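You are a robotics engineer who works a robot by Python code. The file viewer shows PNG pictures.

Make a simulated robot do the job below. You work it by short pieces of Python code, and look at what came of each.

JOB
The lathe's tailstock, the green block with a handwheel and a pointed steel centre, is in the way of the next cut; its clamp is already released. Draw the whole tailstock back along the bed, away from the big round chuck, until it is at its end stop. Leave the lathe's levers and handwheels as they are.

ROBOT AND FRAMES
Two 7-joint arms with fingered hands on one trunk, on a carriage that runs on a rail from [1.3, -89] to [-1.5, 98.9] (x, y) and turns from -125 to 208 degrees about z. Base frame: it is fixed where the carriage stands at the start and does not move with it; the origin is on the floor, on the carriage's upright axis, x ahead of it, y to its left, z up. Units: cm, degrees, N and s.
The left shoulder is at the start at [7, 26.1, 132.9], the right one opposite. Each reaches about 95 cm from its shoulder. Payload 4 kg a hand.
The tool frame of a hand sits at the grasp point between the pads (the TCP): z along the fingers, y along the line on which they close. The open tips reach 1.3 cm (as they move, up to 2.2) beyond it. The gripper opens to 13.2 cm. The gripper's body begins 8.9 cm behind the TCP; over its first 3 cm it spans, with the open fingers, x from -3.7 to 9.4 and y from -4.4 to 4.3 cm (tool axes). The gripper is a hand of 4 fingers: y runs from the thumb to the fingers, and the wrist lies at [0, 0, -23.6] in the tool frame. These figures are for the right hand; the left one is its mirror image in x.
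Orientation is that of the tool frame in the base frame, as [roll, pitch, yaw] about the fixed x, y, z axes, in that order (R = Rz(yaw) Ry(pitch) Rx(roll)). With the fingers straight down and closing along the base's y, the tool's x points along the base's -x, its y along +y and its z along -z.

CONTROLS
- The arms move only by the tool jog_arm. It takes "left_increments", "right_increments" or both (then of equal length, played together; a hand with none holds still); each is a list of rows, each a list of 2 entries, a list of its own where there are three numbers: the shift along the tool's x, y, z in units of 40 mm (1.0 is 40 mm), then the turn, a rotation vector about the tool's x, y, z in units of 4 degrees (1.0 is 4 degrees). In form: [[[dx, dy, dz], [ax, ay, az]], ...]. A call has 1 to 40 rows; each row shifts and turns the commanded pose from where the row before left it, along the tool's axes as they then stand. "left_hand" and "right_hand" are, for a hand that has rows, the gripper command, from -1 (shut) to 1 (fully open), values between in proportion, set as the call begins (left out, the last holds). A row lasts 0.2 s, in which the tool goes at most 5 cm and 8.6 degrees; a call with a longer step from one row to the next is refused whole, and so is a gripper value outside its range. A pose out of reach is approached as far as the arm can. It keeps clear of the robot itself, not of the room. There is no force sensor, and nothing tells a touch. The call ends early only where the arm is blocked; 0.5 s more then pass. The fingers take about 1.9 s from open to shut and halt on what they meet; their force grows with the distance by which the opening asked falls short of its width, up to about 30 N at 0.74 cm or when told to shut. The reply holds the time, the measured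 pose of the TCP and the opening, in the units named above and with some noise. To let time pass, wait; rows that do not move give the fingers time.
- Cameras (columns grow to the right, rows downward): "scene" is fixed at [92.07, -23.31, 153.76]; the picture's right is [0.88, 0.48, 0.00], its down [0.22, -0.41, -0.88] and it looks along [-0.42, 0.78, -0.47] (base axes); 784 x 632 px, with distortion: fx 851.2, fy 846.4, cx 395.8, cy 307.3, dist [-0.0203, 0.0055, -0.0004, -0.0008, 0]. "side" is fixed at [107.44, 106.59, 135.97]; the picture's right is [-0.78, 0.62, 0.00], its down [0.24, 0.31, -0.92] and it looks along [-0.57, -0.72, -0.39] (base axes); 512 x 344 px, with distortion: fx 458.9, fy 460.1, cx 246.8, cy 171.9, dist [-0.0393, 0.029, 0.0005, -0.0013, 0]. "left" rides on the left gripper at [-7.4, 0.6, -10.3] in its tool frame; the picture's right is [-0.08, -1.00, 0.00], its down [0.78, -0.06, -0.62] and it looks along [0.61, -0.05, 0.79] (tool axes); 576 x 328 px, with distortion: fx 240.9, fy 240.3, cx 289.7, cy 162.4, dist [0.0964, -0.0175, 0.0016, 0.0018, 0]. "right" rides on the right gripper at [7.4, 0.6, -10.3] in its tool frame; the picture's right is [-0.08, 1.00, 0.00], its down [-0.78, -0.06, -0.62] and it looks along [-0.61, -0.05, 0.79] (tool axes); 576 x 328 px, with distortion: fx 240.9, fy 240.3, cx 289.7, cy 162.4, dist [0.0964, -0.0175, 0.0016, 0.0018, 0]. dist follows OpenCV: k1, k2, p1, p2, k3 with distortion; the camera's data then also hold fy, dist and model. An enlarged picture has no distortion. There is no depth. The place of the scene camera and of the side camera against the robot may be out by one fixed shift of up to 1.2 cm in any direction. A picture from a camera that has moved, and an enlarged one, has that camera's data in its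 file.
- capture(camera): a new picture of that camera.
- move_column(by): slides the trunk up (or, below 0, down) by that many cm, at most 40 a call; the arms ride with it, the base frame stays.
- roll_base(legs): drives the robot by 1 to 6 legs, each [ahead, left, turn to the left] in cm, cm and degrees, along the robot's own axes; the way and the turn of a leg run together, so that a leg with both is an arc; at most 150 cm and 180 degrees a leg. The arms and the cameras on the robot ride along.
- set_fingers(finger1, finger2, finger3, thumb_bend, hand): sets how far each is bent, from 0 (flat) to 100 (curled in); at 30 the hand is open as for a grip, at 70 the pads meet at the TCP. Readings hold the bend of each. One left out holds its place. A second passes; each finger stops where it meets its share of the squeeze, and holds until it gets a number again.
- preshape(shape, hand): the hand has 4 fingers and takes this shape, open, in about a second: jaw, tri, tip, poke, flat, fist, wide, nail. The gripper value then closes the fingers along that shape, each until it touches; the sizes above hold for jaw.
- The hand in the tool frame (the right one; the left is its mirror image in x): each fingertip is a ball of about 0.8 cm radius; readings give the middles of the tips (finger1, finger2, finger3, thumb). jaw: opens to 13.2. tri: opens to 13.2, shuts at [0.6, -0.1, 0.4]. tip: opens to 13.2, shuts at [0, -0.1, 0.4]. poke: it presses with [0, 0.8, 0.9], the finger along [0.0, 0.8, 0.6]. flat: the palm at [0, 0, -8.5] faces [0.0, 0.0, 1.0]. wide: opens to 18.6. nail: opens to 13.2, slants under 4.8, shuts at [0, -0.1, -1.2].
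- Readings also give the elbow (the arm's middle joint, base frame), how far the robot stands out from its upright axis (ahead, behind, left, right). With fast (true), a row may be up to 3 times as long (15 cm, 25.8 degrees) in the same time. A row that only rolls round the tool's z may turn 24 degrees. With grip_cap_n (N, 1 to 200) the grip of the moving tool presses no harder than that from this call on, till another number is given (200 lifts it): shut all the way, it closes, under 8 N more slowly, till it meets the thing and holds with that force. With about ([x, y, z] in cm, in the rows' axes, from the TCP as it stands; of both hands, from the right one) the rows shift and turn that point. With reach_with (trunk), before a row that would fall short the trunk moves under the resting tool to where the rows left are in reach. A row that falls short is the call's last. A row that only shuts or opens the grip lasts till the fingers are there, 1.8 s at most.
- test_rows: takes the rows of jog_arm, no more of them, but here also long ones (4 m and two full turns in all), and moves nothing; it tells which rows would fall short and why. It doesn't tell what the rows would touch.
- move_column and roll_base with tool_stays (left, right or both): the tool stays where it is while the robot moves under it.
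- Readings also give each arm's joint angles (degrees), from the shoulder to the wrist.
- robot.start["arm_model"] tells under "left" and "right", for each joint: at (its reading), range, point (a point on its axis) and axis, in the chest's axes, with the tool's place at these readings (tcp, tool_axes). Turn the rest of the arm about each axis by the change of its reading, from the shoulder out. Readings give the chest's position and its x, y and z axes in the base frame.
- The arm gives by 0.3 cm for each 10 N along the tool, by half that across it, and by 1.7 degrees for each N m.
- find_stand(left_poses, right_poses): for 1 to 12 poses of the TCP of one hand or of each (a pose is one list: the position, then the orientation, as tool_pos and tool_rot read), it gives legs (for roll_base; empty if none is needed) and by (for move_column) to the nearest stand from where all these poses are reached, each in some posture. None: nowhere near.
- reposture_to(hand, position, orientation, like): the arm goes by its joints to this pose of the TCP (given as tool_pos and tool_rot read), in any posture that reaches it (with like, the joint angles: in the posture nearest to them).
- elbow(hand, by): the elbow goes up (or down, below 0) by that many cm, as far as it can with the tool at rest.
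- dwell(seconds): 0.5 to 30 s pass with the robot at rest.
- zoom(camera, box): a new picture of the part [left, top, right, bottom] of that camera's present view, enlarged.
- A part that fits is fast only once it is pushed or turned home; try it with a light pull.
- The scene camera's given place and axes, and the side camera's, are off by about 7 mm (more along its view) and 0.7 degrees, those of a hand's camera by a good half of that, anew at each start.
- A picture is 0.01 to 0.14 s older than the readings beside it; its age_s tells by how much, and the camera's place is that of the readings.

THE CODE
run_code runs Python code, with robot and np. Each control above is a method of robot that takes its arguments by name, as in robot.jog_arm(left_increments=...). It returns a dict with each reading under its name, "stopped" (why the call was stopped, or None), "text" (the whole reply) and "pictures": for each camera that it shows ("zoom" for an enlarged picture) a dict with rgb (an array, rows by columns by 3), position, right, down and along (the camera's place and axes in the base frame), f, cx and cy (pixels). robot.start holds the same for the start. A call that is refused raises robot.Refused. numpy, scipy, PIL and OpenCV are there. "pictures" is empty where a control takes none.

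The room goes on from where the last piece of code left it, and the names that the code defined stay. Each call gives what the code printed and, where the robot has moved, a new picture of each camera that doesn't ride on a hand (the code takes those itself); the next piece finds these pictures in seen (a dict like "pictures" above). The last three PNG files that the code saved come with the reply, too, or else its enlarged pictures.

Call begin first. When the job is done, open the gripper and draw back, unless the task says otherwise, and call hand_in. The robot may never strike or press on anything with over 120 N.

Request:
begin()

```text
The code runs in /workdir/runs/start0.
clock: 0.0
left_tool_pos: [35.27, 45.48, 123.5]
left_tool_rot: [179.9, 0.0, 179.9]
left_opening: 13.19
left_shape: jaw
left_bend: [30.0, 30.0, 30.0, 30.0]
left_fingertips: [[-2.26, 7.39, 0.52], [-0.01, 7.41, 0.46], [2.26, 7.44, 0.5], [-0.08, -7.61, 0.4]]
left_joint angles: [40.8, 86.4, -14.1, 116.1, -80.1, 115.2, -60.0]
left_elbow: [11.52, 63.02, 132.43]
right_tool_pos: [56.67, 5.21, 117.38]
right_tool_rot: [-180.0, -0.1, 179.9]
right_opening: 13.17
right_shape: jaw
right_bend: [30.0, 30.0, 30.0, 30.0]
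right_fingertips: [[2.29, 7.41, 0.52], [-0.02, 7.41, 0.54], [-2.31, 7.4, 0.5], [0.07, -7.49, 0.4]]
right_joint angles: [87.1, 3.7, -73.5, 89.6, 86.9, -106.3, -4.9]
right_elbow: [44.62, -25.52, 132.0]
trunk travel left (down, up): [-80.6, 13.4]
robot x, y, heading: [-0.2, -0.08, 0.1]
stands out: [60.7, 21.9, 120.1, 110.2]
chest position: [-0.03, -0.09, 132.95]
chest axes: [[1.0, 0.0, 0.0], [0.0, 1.0, 0.0], [0.0, 0.0, 1.0]]
at 0 s; pictures: scene, side
```

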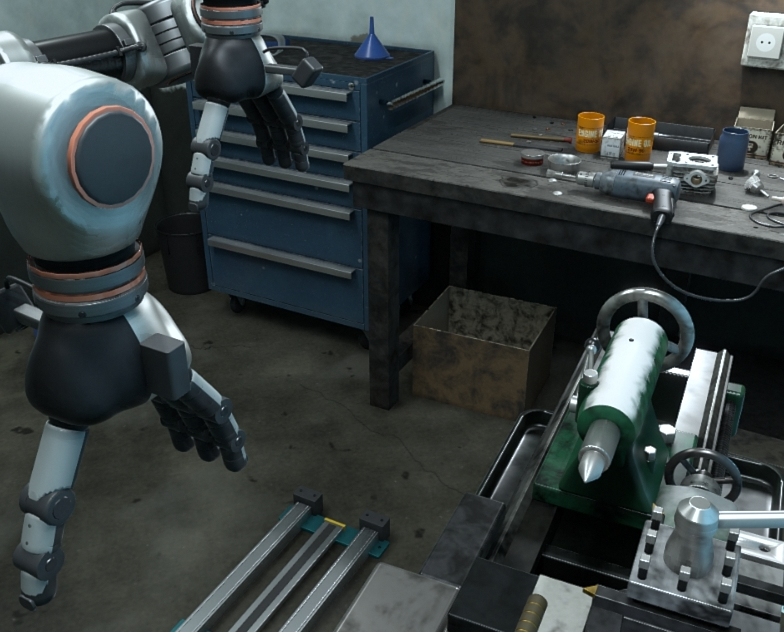

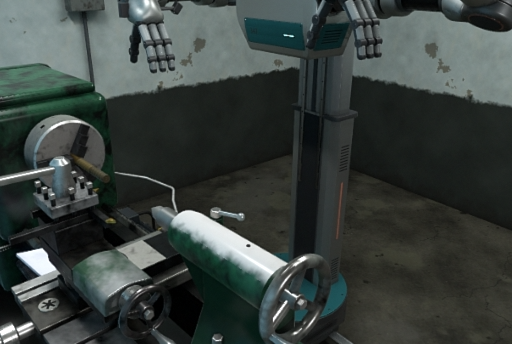

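```python
from PIL import Image
import json
print({k:v for k,v in robot.start.items() if k not in('pictures','text')})
def save(p,name,scale=1):
    im=Image.fromarray(p['rgb'])
    if scale!=1: im=im.resize((im.width*scale,im.height*scale),Image.LANCZOS)
    im.save(name)
def meta(p): return {k:v for k,v in p.items() if k!='rgb'}
P={}
for c in ['left','right']:
    r=robot.capture(camera=c); p=r['pictures'][c]; P[c+'0']=p; save(p,c+'.png',2); print(meta(p))
r=robot.zoom(camera='scene',box=[460,260,784,560]); p=r['pictures']['zoom']; P['z0']=p; save(p,'z.png'); print(meta(p))
```

```text
{'stopped': None, 'clock': 0.0, 'left_tool_pos': [35.27, 45.48, 123.5], 'left_tool_rot': [179.9, 0.0, 179.9], 'left_opening': 13.19, 'left_shape': 'jaw', 'left_bend': [30.0, 30.0, 30.0, 30.0], 'left_fingertips': [[-2.26, 7.39, 0.52], [-0.01, 7.41, 0.46], [2.26, 7.44, 0.5], [-0.08, -7.61, 0.4]], 'left_joint angles': [40.8, 86.4, -14.1, 116.1, -80.1, 115.2, -60.0], 'left_elbow': [11.52, 63.02, 132.43], 'right_tool_pos': [56.67, 5.21, 117.38], 'right_tool_rot': [-180.0, -0.1, 179.9], 'right_opening': 13.17, 'right_shape': 'jaw', 'right_bend': [30.0, 30.0, 30.0, 30.0], 'right_fingertips': [[2.29, 7.41, 0.52], [-0.02, 7.41, 0.54], [-2.31, 7.4, 0.5], [0.07, -7.49, 0.4]], 'right_joint angles': [87.1, 3.7, -73.5, 89.6, 86.9, -106.3, -4.9], 'right_elbow': [44.62, -25.52, 132.0], 'trunk travel left (down, up)': [-80.6, 13.4], 'robot x, y, heading': [-0.2, -0.08, 0.1], 'stands out': [60.7, 21.9, 120.1, 110.2], 'chest position': [-0.03, -0.09, 132.95], 'chest axes': [[1.0, 0.0, 0.0], [0.0, 1.0, 0.0], [0.0, 0.0, 1.0]], 'arm_model': {'left': {'at': [40.82, 86.39, -14.09, 116.09, -80.12, 115.16, -59.99], 'range': [[-66.0, 170.0], [-23.0, 147.0], [-147.0, 147.0], [2.0, 144.0], [-164.0, 164.0], [-115.0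, 115.0], [-172.0, 172.0]], 'point': [[7.0, 18.79, 0.0], [7.0, 26.1, 0.0], [7.46, 37.26, -0.53], [11.33, 63.24, -0.36], [20.96, 61.24, 4.62], [35.33, 45.46, 14.17], [35.33, 45.46, 8.67]], 'axis': [[0.0, -1.0, 0.0], [0.7568, 0.0, 0.6537], [-0.0411, -0.998, 0.0476], [0.4485, -0.061, -0.8917], [-0.7837, 0.4527, -0.4252], [0.5002, 0.8659, 0.0], [0.0, 0.0001, 1.0]], 'slides': [False, False, False, False, False, False, False], 'tcp': [35.33, 45.46, -9.46], 'tool_axes': [[-1.0, 0.0001, 0.0], [0.0001, 1.0, -0.0001], [0.0, -0.0001, -1.0]]}, 'right': {'at': [87.11, 3.7, -73.46, 89.56, 86.87, -106.32, -4.94], 'range': [[-66.0, 170.0], [-23.0, 147.0], [-147.0, 147.0], [2.0, 144.0], [-164.0, 164.0], [-115.0, 115.0], [-172.0, 172.0]], 'point': [[7.0, -18.8, 0.0], [7.0, -26.11, 0.0], [18.14, -26.83, -0.56], [44.37, -25.52, -0.99], [48.38, -15.63, 1.81], [56.72, 5.28, 8.12], [56.72, 5.28, 2.62]], 'axis': [[0.0, -1.0, 0.0], [-0.0504, 0.0, -0.9987], [0.9966, -0.0646, -0.0503], [0.0299, -0.2841, 0.9583], [0.0839, 0.9561, 0.2808], [0.9962, -0.0874, -0.0001], [-0.0001, -0.0001, -1.0]], 'slides': [False, False, False, False, False, False, False], 'tcp': [56.71, 5.28, -15.51], 'tool_axes': [[-1.0, 0.0012, 0.0001], [0.0012, 1.0, -0.0001], [-0.0001, -0.0001, -1.0]]}}}
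{'position': array([ 42.74,  46.16, 133.72]), 'right': array([ 0.0767, -0.9971, -0.0011]), 'down': array([-0.7848, -0.0611,  0.6167]), 'along': array([-0.615 , -0.0465, -0.7872]), 'f': 240.9, 'cx': 289.7, 'cy': 162.4, 'fy': 240.3, 'dist': array([ 0.0964, -0.0175,  0.0016,  0.0018,  0.    ]), 'model': 'radial', 'age_s': 0.026}
{'position': array([ 49.33,   5.99, 127.61]), 'right': array([8.060e-02, 9.967e-01, 8.000e-04]), 'down': array([ 0.785 , -0.064 ,  0.6161]), 'along': array([ 0.6142, -0.049 , -0.7877]), 'f': 240.9, 'cx': 289.7, 'cy': 162.4, 'fy': 240.3, 'dist': array([ 0.0964, -0.0175,  0.0016,  0.0018,  0.    ]), 'model': 'radial', 'age_s': 0.042}
{'position': array([ 92.07, -23.31, 153.76]), 'right': array([0.8798, 0.4753, 0.    ]), 'down': array([ 0.2229, -0.4125, -0.8832]), 'along': array([-0.4198,  0.7771, -0.4689]), 'f': 1783.6, 'cx': -72.1, 'cy': 99.9, 'age_s': 0.079}
at 0 s; pictures: left.png, right.png, z.png
```

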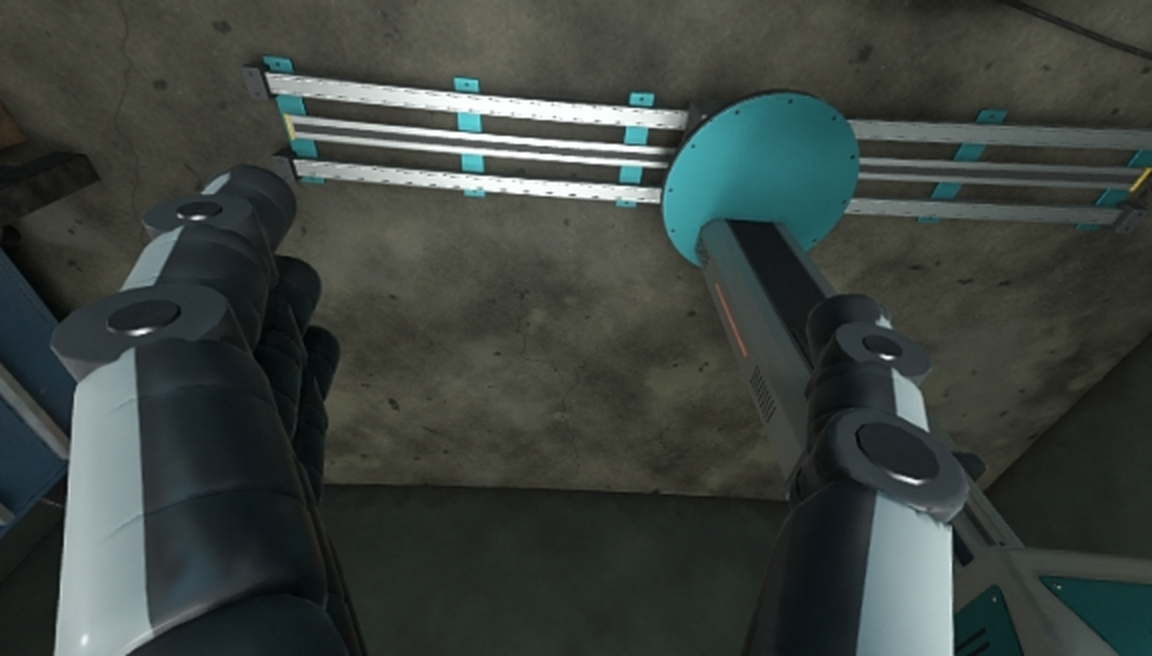

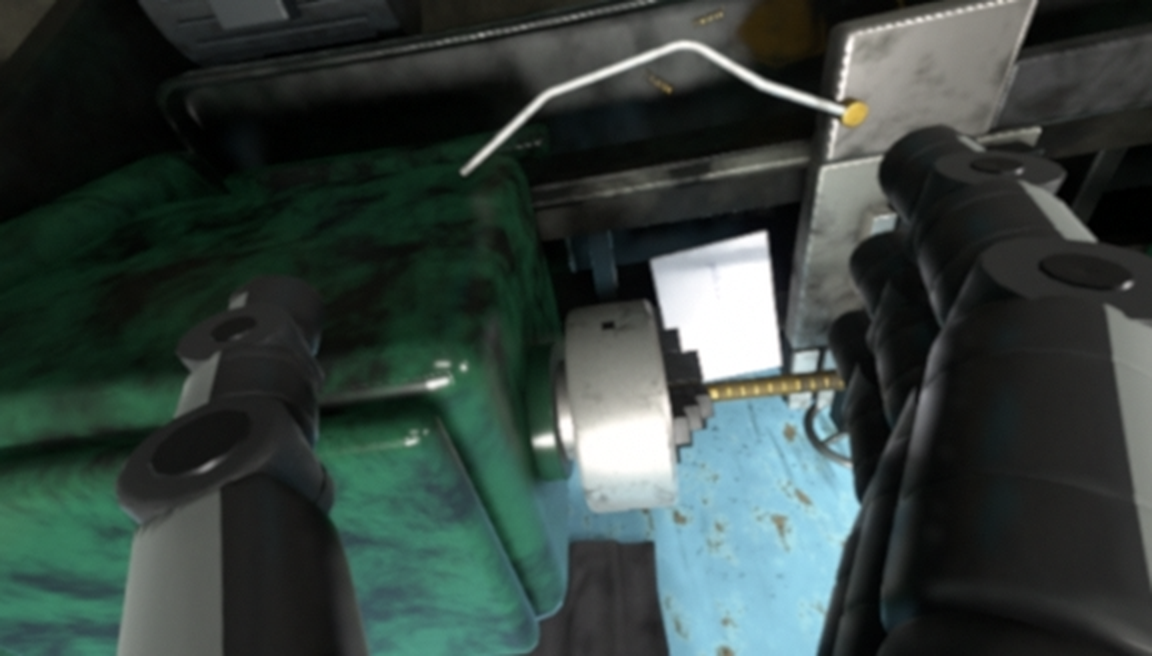

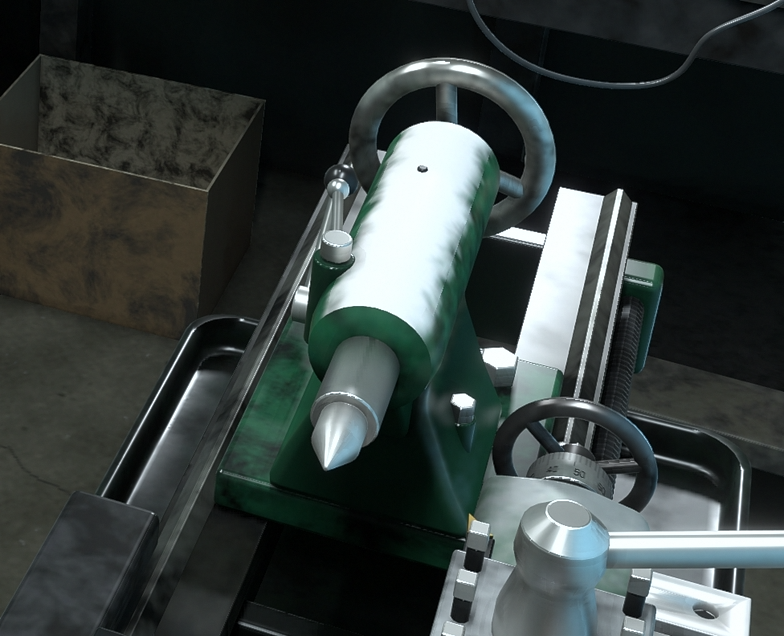

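```python
r=robot.zoom(camera='side',box=[130,170,380,344]); p=r['pictures']['zoom']; P['z1']=p; save(p,'z1.png'); print(meta(p), p['rgb'].shape)
for c in ['scene','side']:
    r=robot.capture(camera=c); p=r['pictures'][c]; P[c+'0']=p; save(p,c+'.png',2); print(meta(p))
```

```text
{'position': array([107.44, 106.59, 135.97]), 'right': array([-0.7841,  0.6206,  0.    ]), 'down': array([ 0.2429,  0.3069, -0.9202]), 'along': array([-0.5711, -0.7215, -0.3914]), 'f': 906.9, 'cx': 239.1, 'cy': 3.7, 'age_s': 0.101} (346, 512, 3)
{'position': array([ 92.07, -23.31, 153.76]), 'right': array([0.8798, 0.4753, 0.    ]), 'down': array([ 0.2229, -0.4125, -0.8832]), 'along': array([-0.4198,  0.7771, -0.4689]), 'f': 851.2, 'cx': 395.8, 'cy': 307.3, 'fy': 846.4, 'dist': array([-0.0203,  0.0055, -0.0004, -0.0008,  0.    ]), 'model': 'radial', 'age_s': 0.079}
{'position': array([107.44, 106.59, 135.97]), 'right': array([-0.7841,  0.6206,  0.    ]), 'down': array([ 0.2429,  0.3069, -0.9202]), 'along': array([-0.5711, -0.7215, -0.3914]), 'f': 458.9, 'cx': 246.8, 'cy': 171.9, 'fy': 460.1, 'dist': array([-0.0393,  0.029 ,  0.0005, -0.0013,  0.    ]), 'model': 'radial', 'age_s': 0.101}
at 0 s; pictures: z1.png, scene.png, side.png
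```

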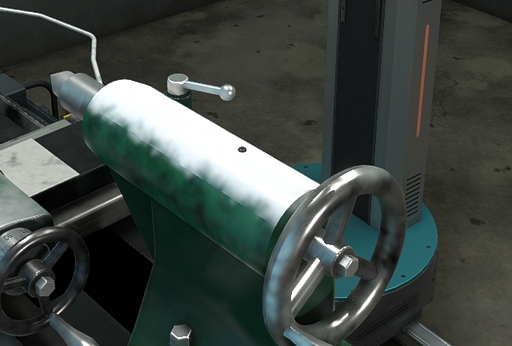

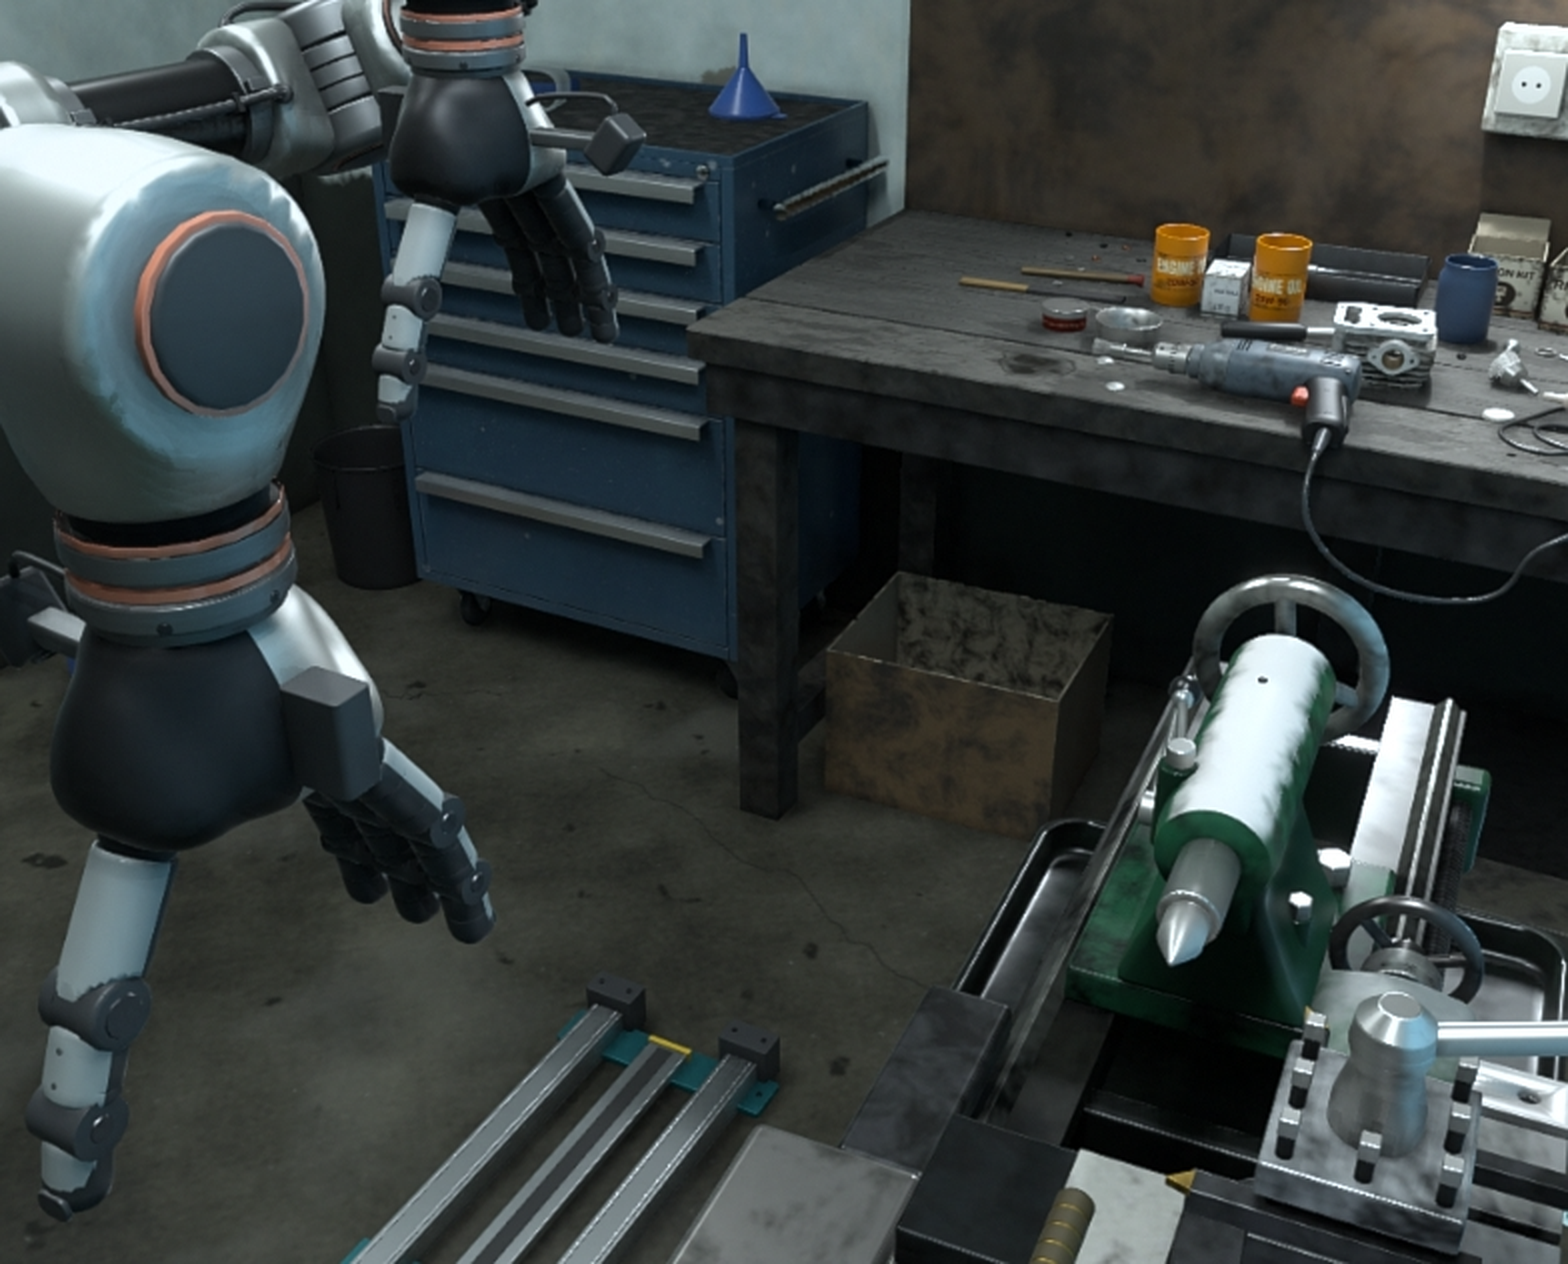

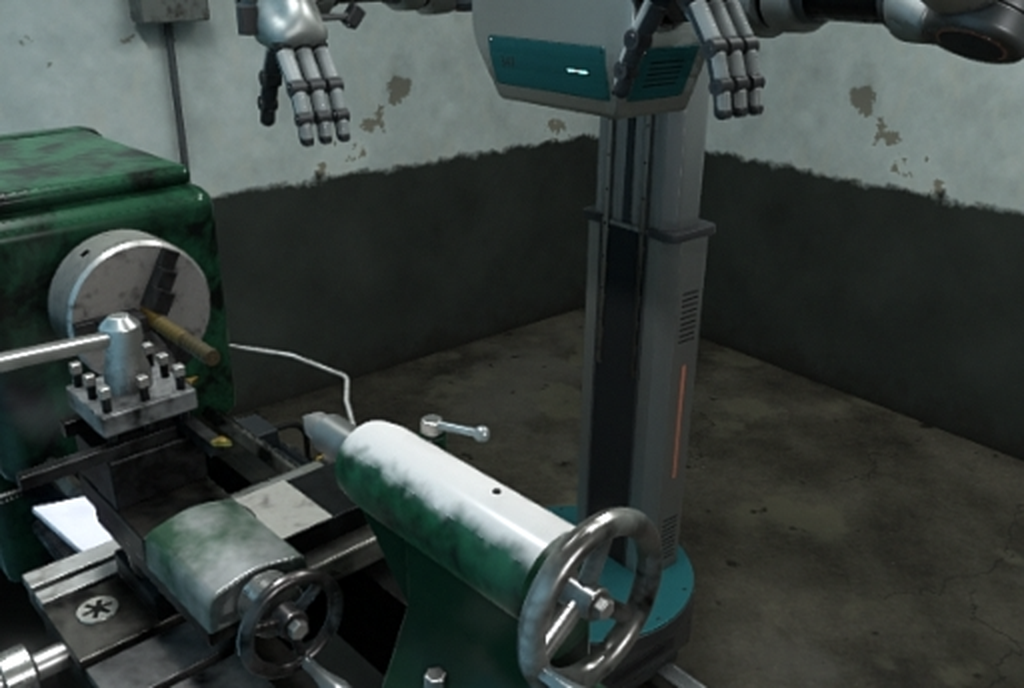

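```python
import cv2
from scipy.spatial.transform import Rotation as Rot
def ray(p,u,v):
    if 'dist' in p:
        K=np.array([[p['f'],0,p['cx']],[0,p.get('fy',p['f']),p['cy']],[0,0,1]])
        x,y=cv2.undistortPoints(np.array([[[u,v]]],float),K,np.array(p['dist']))[0,0]
    else: x=(u-p['cx'])/p['f']; y=(v-p['cy'])/p['f']
    d=np.array(p['along'])+x*np.array(p['right'])+y*np.array(p['down'])
    return np.array(p['position']),d/np.linalg.norm(d)
def tri(*obs):
    A=np.zeros((3,3));b=np.zeros(3);rs=[ray(*o) for o in obs]
    for o,d in rs:
        M=np.eye(3)-np.outer(d,d);A+=M;b+=M@o
    X=np.linalg.solve(A,b)
    return X.round(2),[round(float(np.linalg.norm(np.cross(X-o,d))),2) for o,d in rs]
def onplane(p,u,v,ax,val):
    o,d=ray(p,u,v);return (o+d*(val-o[ax])/d[ax]).round(2)
def proj(p,X):
    X=np.atleast_2d(np.array(X,float))-p['position']
    c=np.stack([X@p['right'],X@p['down'],X@p['along']],1)
    K=np.array([[p['f'],0,p['cx']],[0,p.get('fy',p['f']),p['cy']],[0,0,1]])
    return cv2.projectPoints(c,np.zeros(3),np.zeros(3),K,np.array(p.get('dist',np.zeros(5))))[0][:,0]
print('oil',tri((P['z0'],422,168),(P['z1'],242,149)))
print('cap',tri((P['z0'],336,239),(P['z1'],178,77)))
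print('ball',tri((P['z0'],338,188),(P['z1'],228,92)))
print('bolt',tri((P['z0'],463,402),(P['z1'],181,329)))
print('post',tri((P['z0'],567,513),(P['side0'],60,158)))
print('wheel top',tri((P['z0'],450,68),(P['z1'],365,178)))
```

```text
oil (array([ 75.24,  66.16, 103.44]), [0.06, 0.06])
cap (array([ 73.32,  55.9 , 103.94]), [0.12, 0.12])
ball (array([ 72.04,  60.48, 104.22]), [0.07, 0.07])
bolt (array([79.73, 64.82, 89.67]), [0.11, 0.11])
post (array([ 88.41,  33.45, 108.94]), [0.14, 0.14])
wheel top (array([ 73.96,  75.79, 105.42]), [0.38, 0.38])
at 0 s; pictures: none, as the robot has not moved
```

```python
s=P['scene0']
print('bench leg foot',onplane(s,381,407,2,0),'cab wheel',onplane(s,238,311,2,0),onplane(s,365,347,2,0))
print('rail end',onplane(s,335,523,2,3))
for z in (80,82,84):
    print(z,'bed end',onplane(P['z0'],560,188,2,z),onplane(P['z0'],604,196,2,z),'flat near',onplane(P['z0'],515,360,2,z),'base corner',onplane(P['z0'],216,503,2,z),onplane(P['z0'],465,565,2,z))
print('tip',onplane(P['z0'],326,470,2,100))
print(robot.find_stand(left_poses=[[75,67,100,180,0,100],[72,87,100,180,0,100],[75,67,120,180,0,100],[72,87,120,180,0,100]])['text'])
```

```text
bench leg foot [-17.64 169.97   0.  ] cab wheel [-97.2  200.17   0.  ] [-40.86 199.82   0.  ]
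rail end [ -0.38 115.18   3.  ]
80 bed end [ 78.11 109.84  80.  ] [ 81.46 110.22  80.  ] flat near [80.01 84.47 80.  ] base corner [66.99 60.62 80.  ] [81.86 62.42 80.  ]
82 bed end [ 78.49 106.23  82.  ] [ 81.75 106.6   82.  ] flat near [80.34 81.55 82.  ] base corner [67.67 58.34 82.  ] [82.14 60.09 82.  ]
84 bed end [ 78.87 102.62  84.  ] [ 82.04 102.98  84.  ] flat near [80.67 78.63 84.  ] base corner [68.35 56.07 84.  ] [82.42 57.77 84.  ]
tip [ 77.46  42.44 100.  ]
legs: [[-0.75, 50.83, 0.0], [0.0, 0.0, -30.0]]
by: 0.0
at 0 s; pictures: scene, side
```

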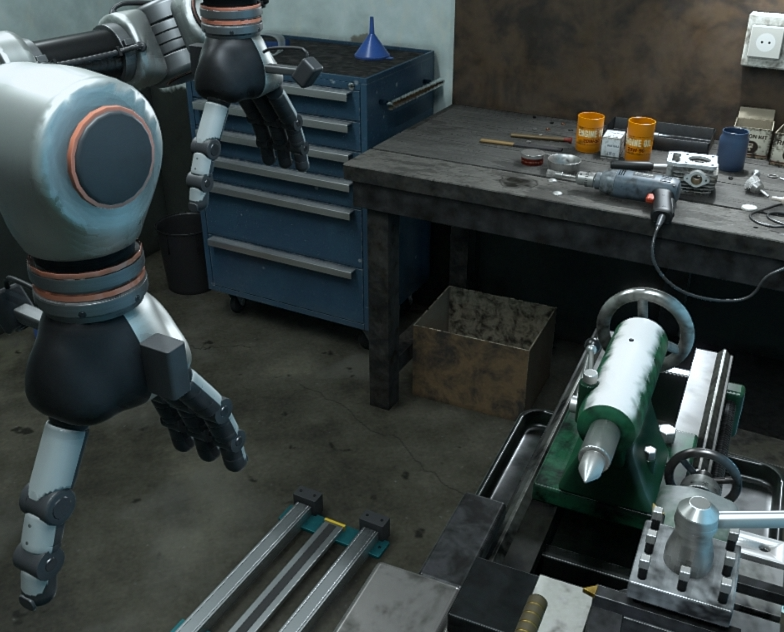

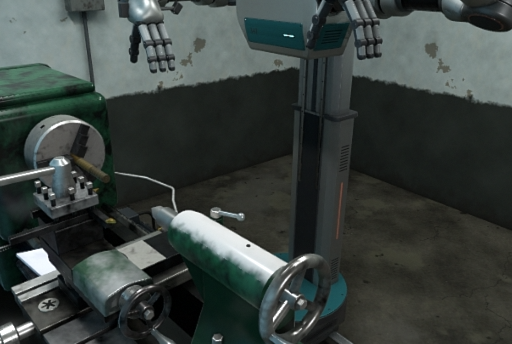

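```python
pp=tri((P['right0'],342,22),(P['side0'],173,188)); print('pipe',pp)
assert pp[0][2]<108
def show(r):
    for k in ['stopped','clock','left_tool_pos','left_tool_rot','left_opening','left_bend','left_joint angles','left_elbow','right_tool_pos','robot x, y, heading','chest position']:
        if k in r: print(k,r[k])
r=robot.roll_base(legs=[[-0.9,65,0],[0,0,-35]]); show(r); last=r
```

```text
pipe (array([56.42, 12.81, 86.82]), [0.47, 0.47])
stopped None
clock 5.5
left_tool_pos [54.0, 83.64, 123.44]
left_tool_rot [180.0, 0.0, 145.2]
left_opening 13.19
left_bend [30.0, 30.0, 30.0, 30.0]
left_joint angles [40.8, 86.4, -14.1, 116.1, -80.1, 115.2, -60.0]
left_elbow [44.15, 111.84, 132.28]
right_tool_pos [48.75, 38.31, 117.42]
robot x, y, heading [-1.04, 66.23, -34.9]
chest position [-0.96, 66.35, 132.92]
at 5 s; pictures: scene, side
```

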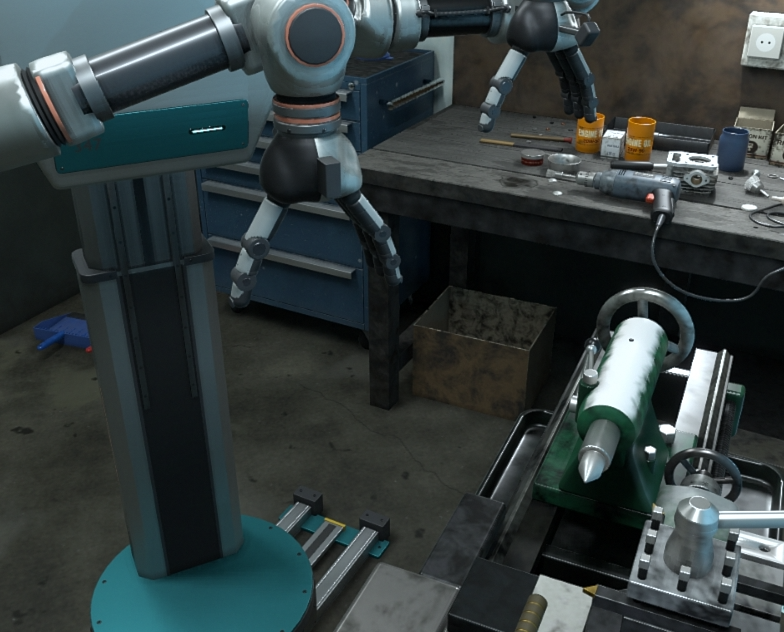

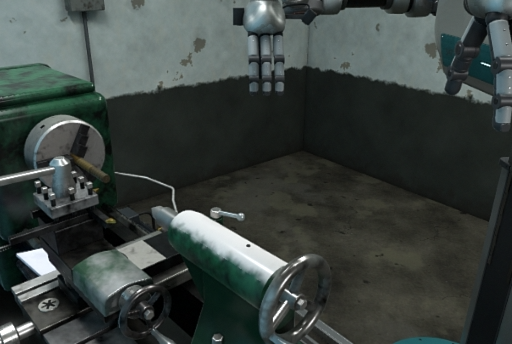

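```python
def Rm(rpy): return Rot.from_euler('xyz',rpy,degrees=True)
def rows_to(p0,r0,p1,r1,step=3.0,ang=6.0):
    p0=np.array(p0,float);p1=np.array(p1,float);R0=Rm(r0);R1=Rm(r1)
    rv=(R0.inv()*R1).as_rotvec(degrees=True)
    n=int(max(1,np.ceil(np.linalg.norm(p1-p0)/step),np.ceil(np.linalg.norm(rv)/ang)))
    rows=[]
    for i in range(n):
        Ri=R0*Rot.from_rotvec(rv*i/n,degrees=True)
        rows.append([(Ri.inv().apply((p1-p0)/n)/4).tolist(),(rv/n/4).tolist()])
    return rows
def go(hand,p,rpy,step=3.0,ang=6.0,test=False,**kw):
    global last
    rows=rows_to(last[hand+'_tool_pos'],last[hand+'_tool_rot'],p,rpy,step,ang)
    if test:
        t=robot.test_rows(**{hand+'_increments':rows}); print(t['text']); return t
    last=robot.jog_arm(**{hand+'_increments':rows},**kw)
    print('stopped',last['stopped'],last[hand+'_tool_pos'],last[hand+'_tool_rot'],last[hand+'_opening'],last[hand+'_joint angles'])
    return last
def cap(c,key,scale=2):
    p=robot.capture(camera=c)['pictures'][c];P[key]=p;save(p,key+'.png',scale);return p
go('left',[74,70,120],[180,0,96],test=True)
go('left',[74,70,120],[180,0,96])
cap('right','r1');cap('left','l1')
```

```text
every row is in reach
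left fingertips at the last pose, as now bent (base frame): [[81.6, 68.4, 119.5], [81.3, 70.6, 119.5], [81.1, 72.9, 119.5], [66.4, 69.1, 119.6]]
stopped None [74.21, 69.67, 119.81] [-179.9, 0.1, 96.1] 13.19 [85.1, 56.8, -64.9, 71.3, -99.6, 108.8, -126.8]
at 9 s; pictures: scene, side, r1.png, l1.png
```

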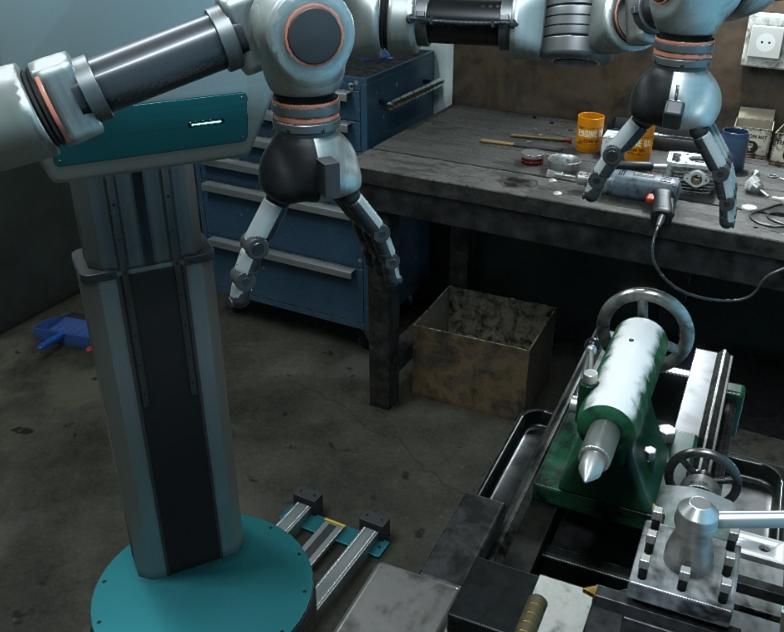

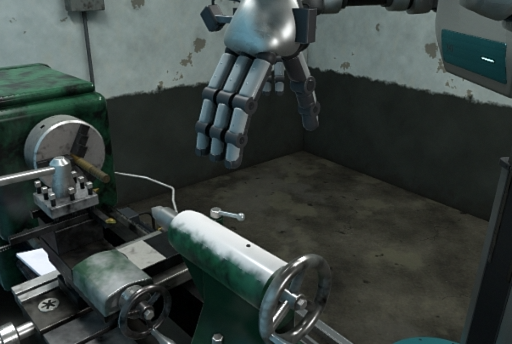

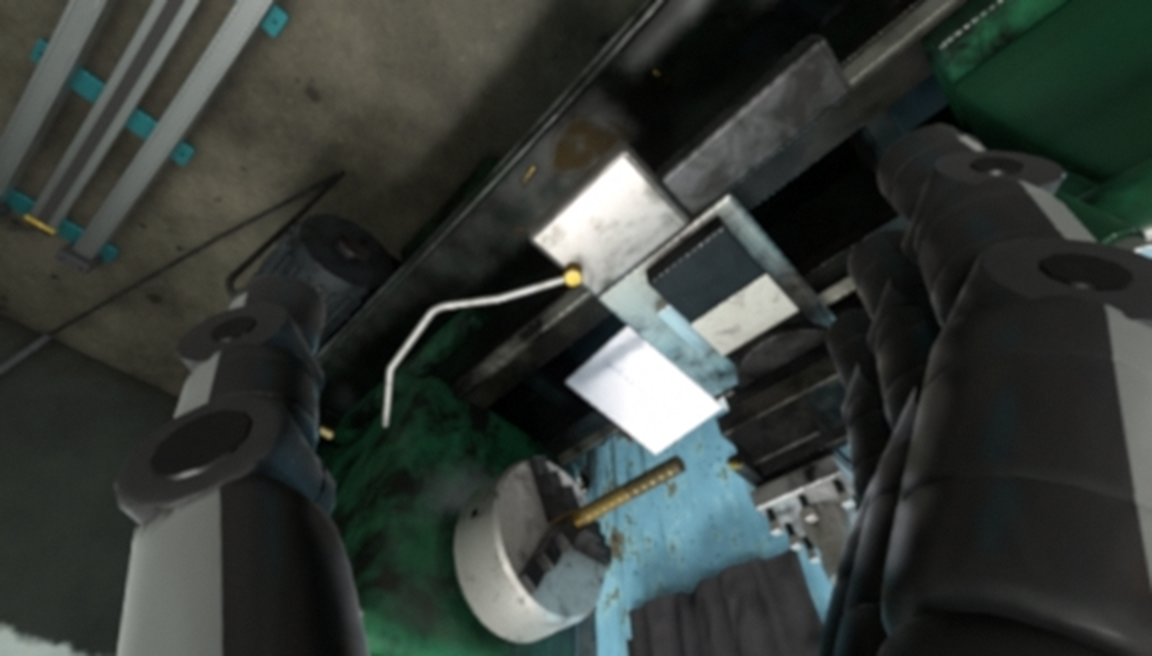

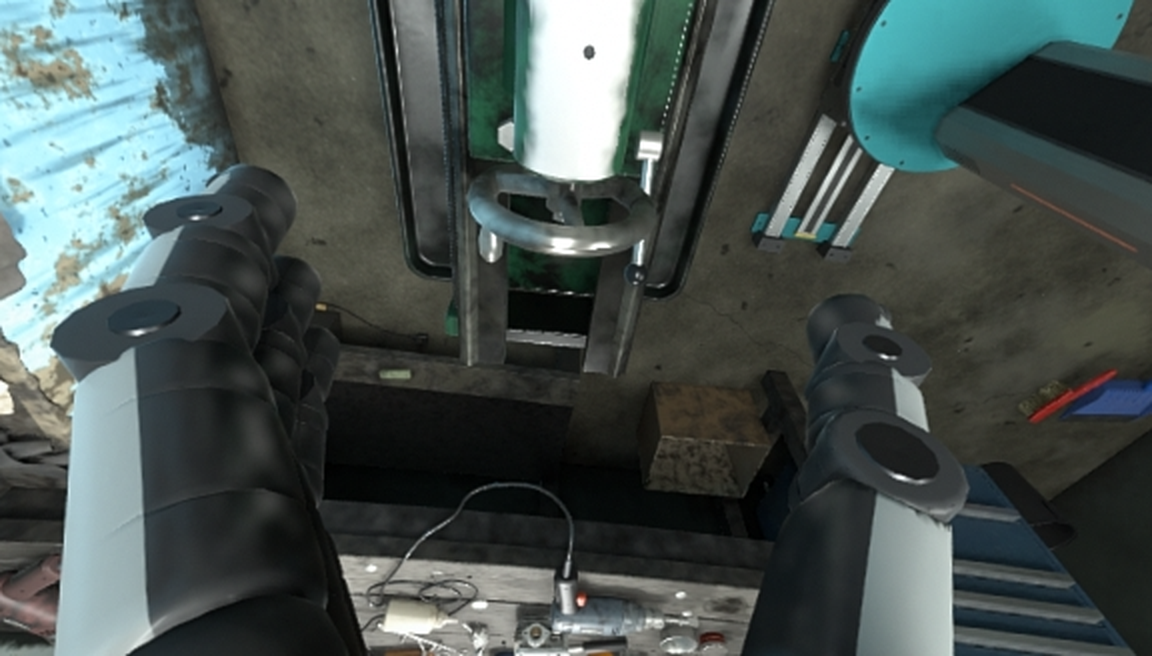

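```python
z=robot.zoom(camera='left',box=[200,0,380,200])['pictures']['zoom'];P['l1z']=z;save(z,'l1z.png',2);print(z['rgb'].shape)
go('left',[75.5,55,120],[180,0,96])
cap('left','l2')
z=robot.zoom(camera='left',box=[190,10,390,260])['pictures']['zoom'];P['l2z']=z;save(z,'l2z.png',2);print(z['rgb'].shape)
```

```text
(326, 576, 3)
stopped None [75.49, 55.3, 119.85] [-179.9, 0.1, 96.1] 13.19 [89.4, 35.5, -67.5, 51.4, -104.6, 106.7, -125.5]
(326, 576, 3)
at 11 s; pictures: scene, side, l1z.png, l2.png, l2z.png
```

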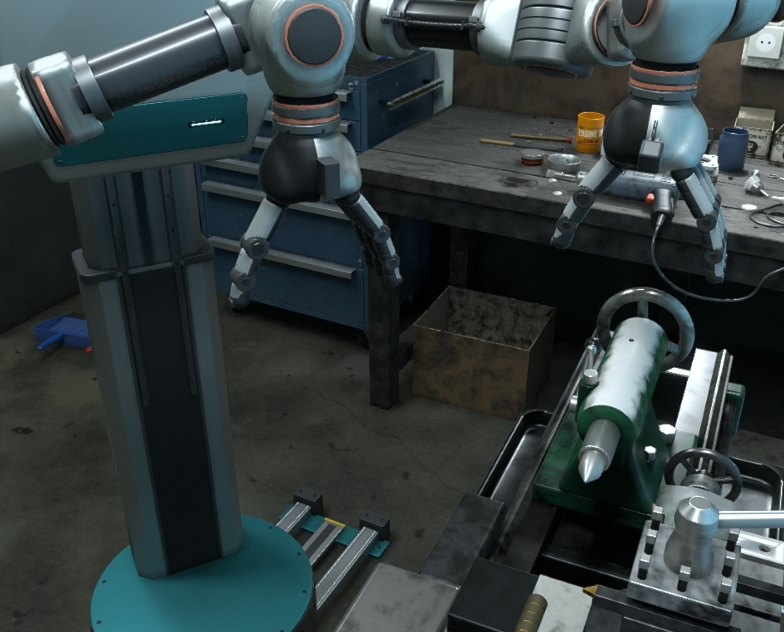

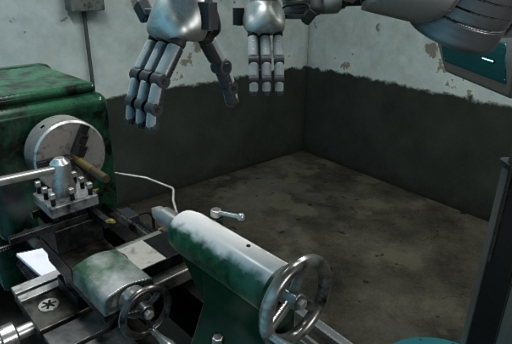

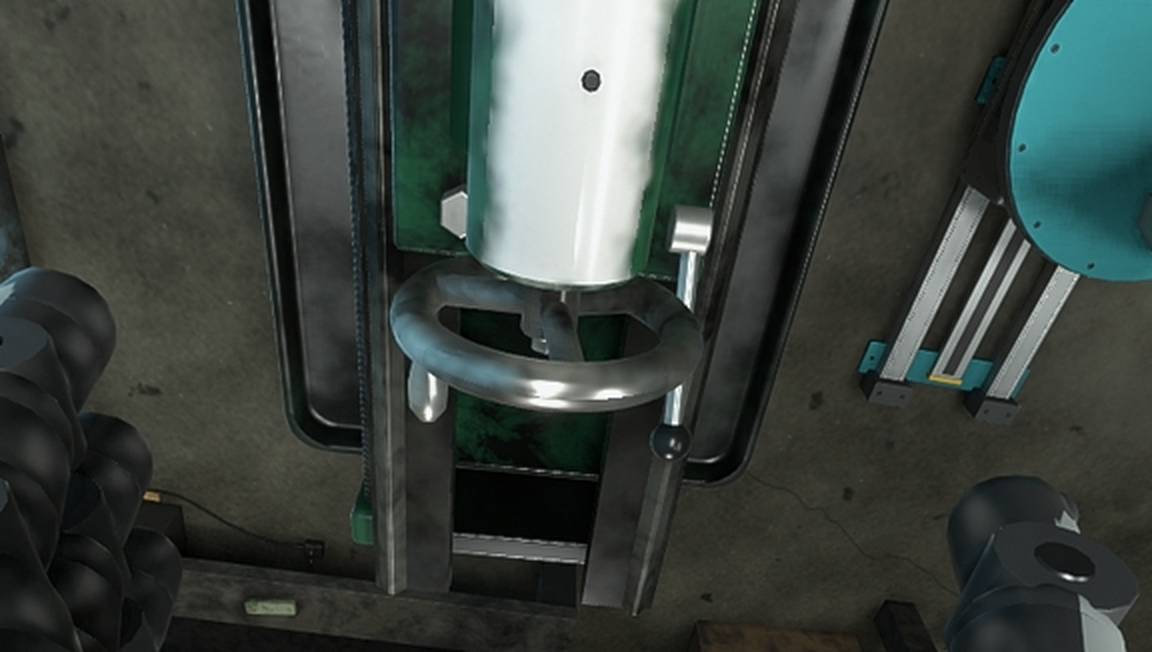

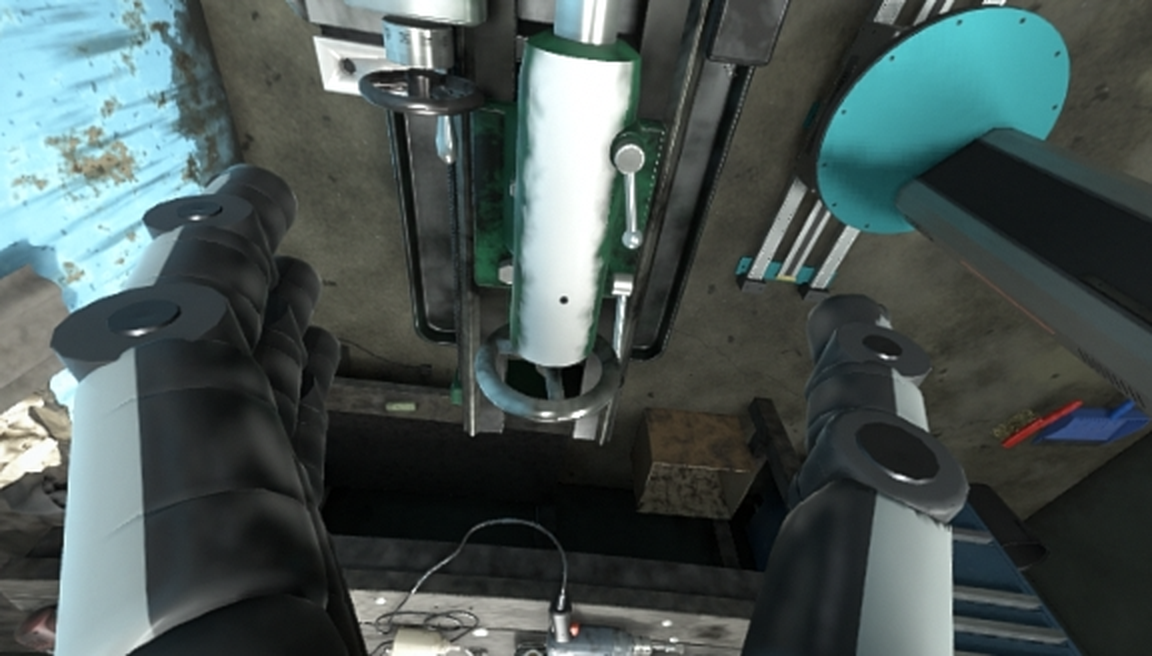

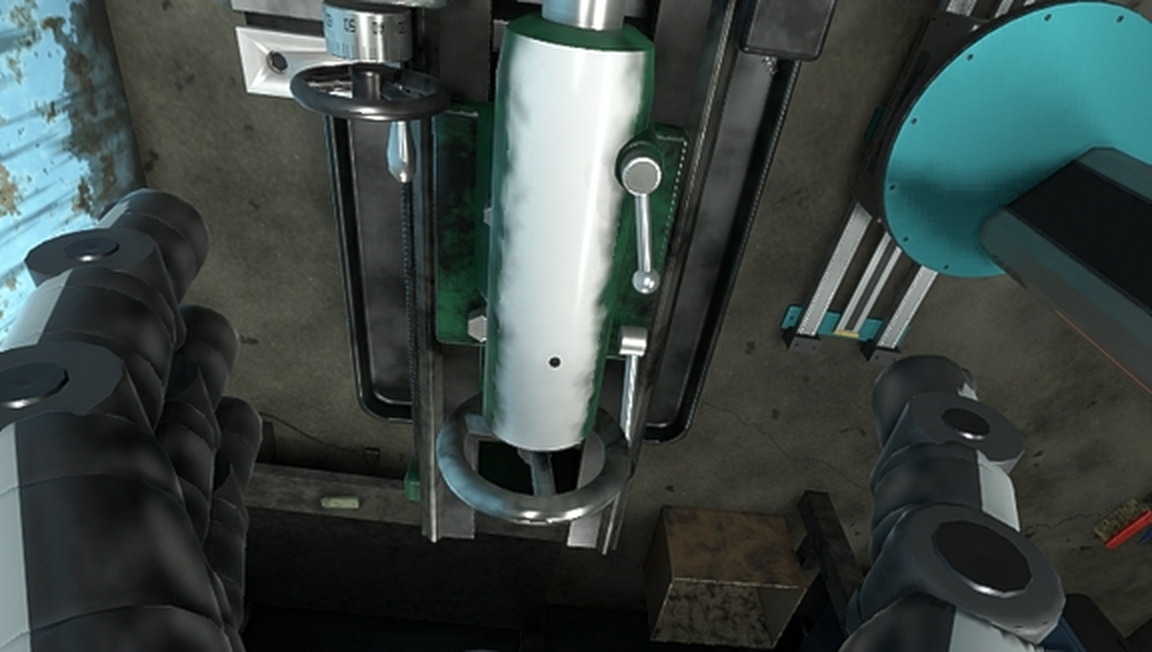

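```python
a=P['l1z'];b=P['l2z'];z0=P['z0'];z1=P['z1']
h=lambda p,u,v:(p,u/2,v/2)
print('oil hand',tri(h(a,591,80),h(b,555,362)),'all',tri(h(a,591,80),h(b,555,362),(z0,422,168),(z1,242,149)))
print('cap',tri(h(b,641,175),(z0,336,239),(z1,178,77)))
print('ball',tri(h(b,645,283),(z0,338,188),(z1,228,92)))
print('clamp hub',tri(h(a,690,229),h(b,633,340)))
print('clamp ball',tri(h(a,670,443),(z0,340,176)))
print('V end front',tri(h(a,392,594),h(b,433,542),(z0,620,189)))
print('V end rear',tri(h(a,637,614),h(b,606,554)))
print('flat end',tri(h(a,450,591),h(b,474,538),(z0,560,188)))
print('base rear corner front side',tri(h(a,396,247),h(b,437,340)))
print('base front corner rear side',tri(h(b,686,129),(z0,217,472)))
print('hex',tri(h(a,463,212),h(b,484,325),(z0,499,357)))
# barrel silhouettes
for p,L,Rr in ((b,[(503,40),(484,400)],[(654,60),(600,410)]),(a,[(470,5),(467,240)],[(682,5),(655,250)])):
    print([onplane(*h(p,*q),2,100) for q in L],[onplane(*h(p,*q),2,100) for q in Rr])
print('barrel ends',onplane(*h(b,580,47),2,103.4),onplane(*h(b,540,450),2,103.4),onplane(*h(a,560,286),2,103.4))
print('wheel top',tri(h(a,548,388),h(b,535,508)))
```

```text
oil hand (array([ 74.36,  66.44, 103.61]), [0.15, 0.15]) all (array([ 74.77,  66.34, 103.43]), [0.58, 0.33, 0.5, 0.44])
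cap (array([ 73.08,  56.12, 103.97]), [0.54, 0.37, 0.25])
ball (array([ 71.8 ,  60.67, 104.29]), [0.55, 0.33, 0.26])
clamp hub (array([67.1 , 74.82, 86.9 ]), [0.14, 0.14])
clamp ball (array([65.73, 85.96, 90.11]), [0.31, 0.31])
V end front (array([ 82.32, 109.95,  81.04]), [0.42, 0.21, 0.23])
V end rear (array([ 62.37, 106.2 ,  83.11]), [0.22, 0.22])
flat end (array([ 77.74, 109.77,  79.94]), [0.48, 0.14, 0.38])
base rear corner front side (array([82.88, 79.94, 83.49]), [0.22, 0.22])
base front corner rear side (array([67.11, 59.3 , 83.52]), [0.15, 0.15])
hex (array([79.33, 76.89, 84.91]), [0.39, 0.15, 0.54])
[array([ 78.94,  53.25, 100.  ]), array([ 77.91,  72.45, 100.  ])] [array([ 72.58,  52.84, 100.  ]), array([ 70.93,  71.96, 100.  ])]
[array([ 78.19,  65.63, 100.  ]), array([ 77.53,  72.97, 100.  ])] [array([ 71.64,  64.4 , 100.  ]), array([ 70.6 ,  72.04, 100.  ])]
barrel ends [ 75.87  52.37 103.4 ] [ 74.34  72.72 103.4 ] [ 74.02  72.74 103.4 ]
wheel top (array([ 73.99,  75.83, 104.95]), [0.11, 0.11])
at 11 s; pictures: none, as the robot has not moved
```

```python
def dirz(p,q1,q2,z):
    A=onplane(p,*q1,2,z);B=onplane(p,*q2,2,z);d=B-A
    print(A,B,'angle',np.degrees(np.arctan2(d[1],d[0])).round(2))
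H=lambda u,v:(u/2,v/2)
dirz(a,H(385,0),H(392,594),81.3)
dirz(a,H(771,0),H(637,614),81.3)
dirz(b,H(730,0),H(606,554),81.3)
dirz(a,H(756,0),H(718,205),83.5)
dirz(z0,(577,400),(620,189),81.3)
dirz(z0,(516,358),(560,188),80)
dirz(a,H(455,400),H(450,591),80)
dirz(a,H(600,410),H(583,604),80)
print(onplane(*h(a,520,548),2,78),onplane(*h(a,520,470),2,78))
z=robot.zoom(camera='scene',box=[640,300,784,440])['pictures']['zoom'];P['z2']=z;save(z,'z2.png')
```

```text
[84.18 68.21 81.3 ] [ 81.9 109.4  81.3] angle 93.17
[64.9  64.59 81.3 ] [ 61.64 107.91  81.3 ] angle 94.3
[65.96 51.54 81.3 ] [ 62.05 108.39  81.3 ] angle 93.93
[66.09 64.63 83.5 ] [65.1  74.23 83.5 ] angle 95.89
[84.78 80.03 81.3 ] [ 82.57 109.59  81.3 ] angle 94.28
[80.02 84.74 80.  ] [ 78.11 109.84  80.  ] angle 94.35
[78.6  91.25 80.  ] [ 77.3  109.42  80.  ] angle 94.09
[68.44 90.16 80.  ] [ 66.05 108.83  80.  ] angle 97.29
[ 72.07 105.36  78.  ] [73.19 97.6  78.  ]
at 11 s; pictures: z2.png
```

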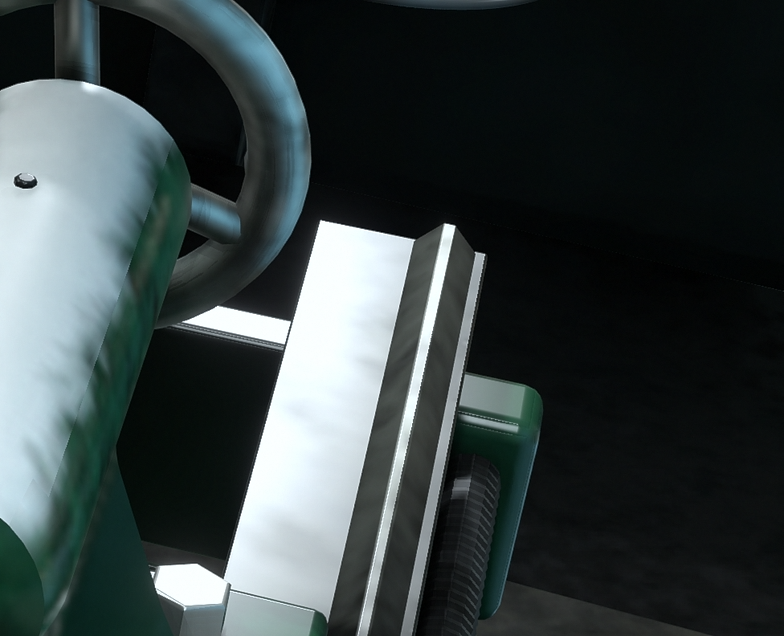

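```python
YAW=94.2
U=np.array([np.cos(np.radians(YAW)),np.sin(np.radians(YAW)),0])
go('left',[74.6,66.7,118],[180,0,YAW])
go('left',[74.6,66.7,108],[180,0,YAW],step=2)
print(robot.test_rows(left_increments=[[[0,0,2],[0,0,0]]]+[[[1,0,0],[0,0,0]]]*8)['text'])
cap('left','l3')
z=robot.zoom(camera='side',box=[150,120,370,330])['pictures']['zoom'];P['z3']=z;save(z,'z3.png',2)
z=robot.zoom(camera='scene',box=[520,220,760,460])['pictures']['zoom'];P['z4']=z;save(z,'z4.png')
```

```text
stopped None [74.51, 66.77, 118.52] [180.0, 0.0, 94.0] 13.19 [84.8, 52.8, -66.1, 68.7, -100.6, 107.1, -127.6]
stopped None [74.53, 66.64, 107.66] [-179.9, -0.1, 94.0] 13.19 [75.8, 54.1, -68.2, 70.3, -101.4, 96.8, -127.3]
every row is in reach
left fingertips at the last pose, as now bent (base frame): [[79.7, 96.8, 99.5], [79.6, 99.1, 99.5], [79.4, 101.4, 99.5], [64.6, 98.0, 99.6]]
at 14 s; pictures: scene, side, l3.png, z3.png, z4.png
```

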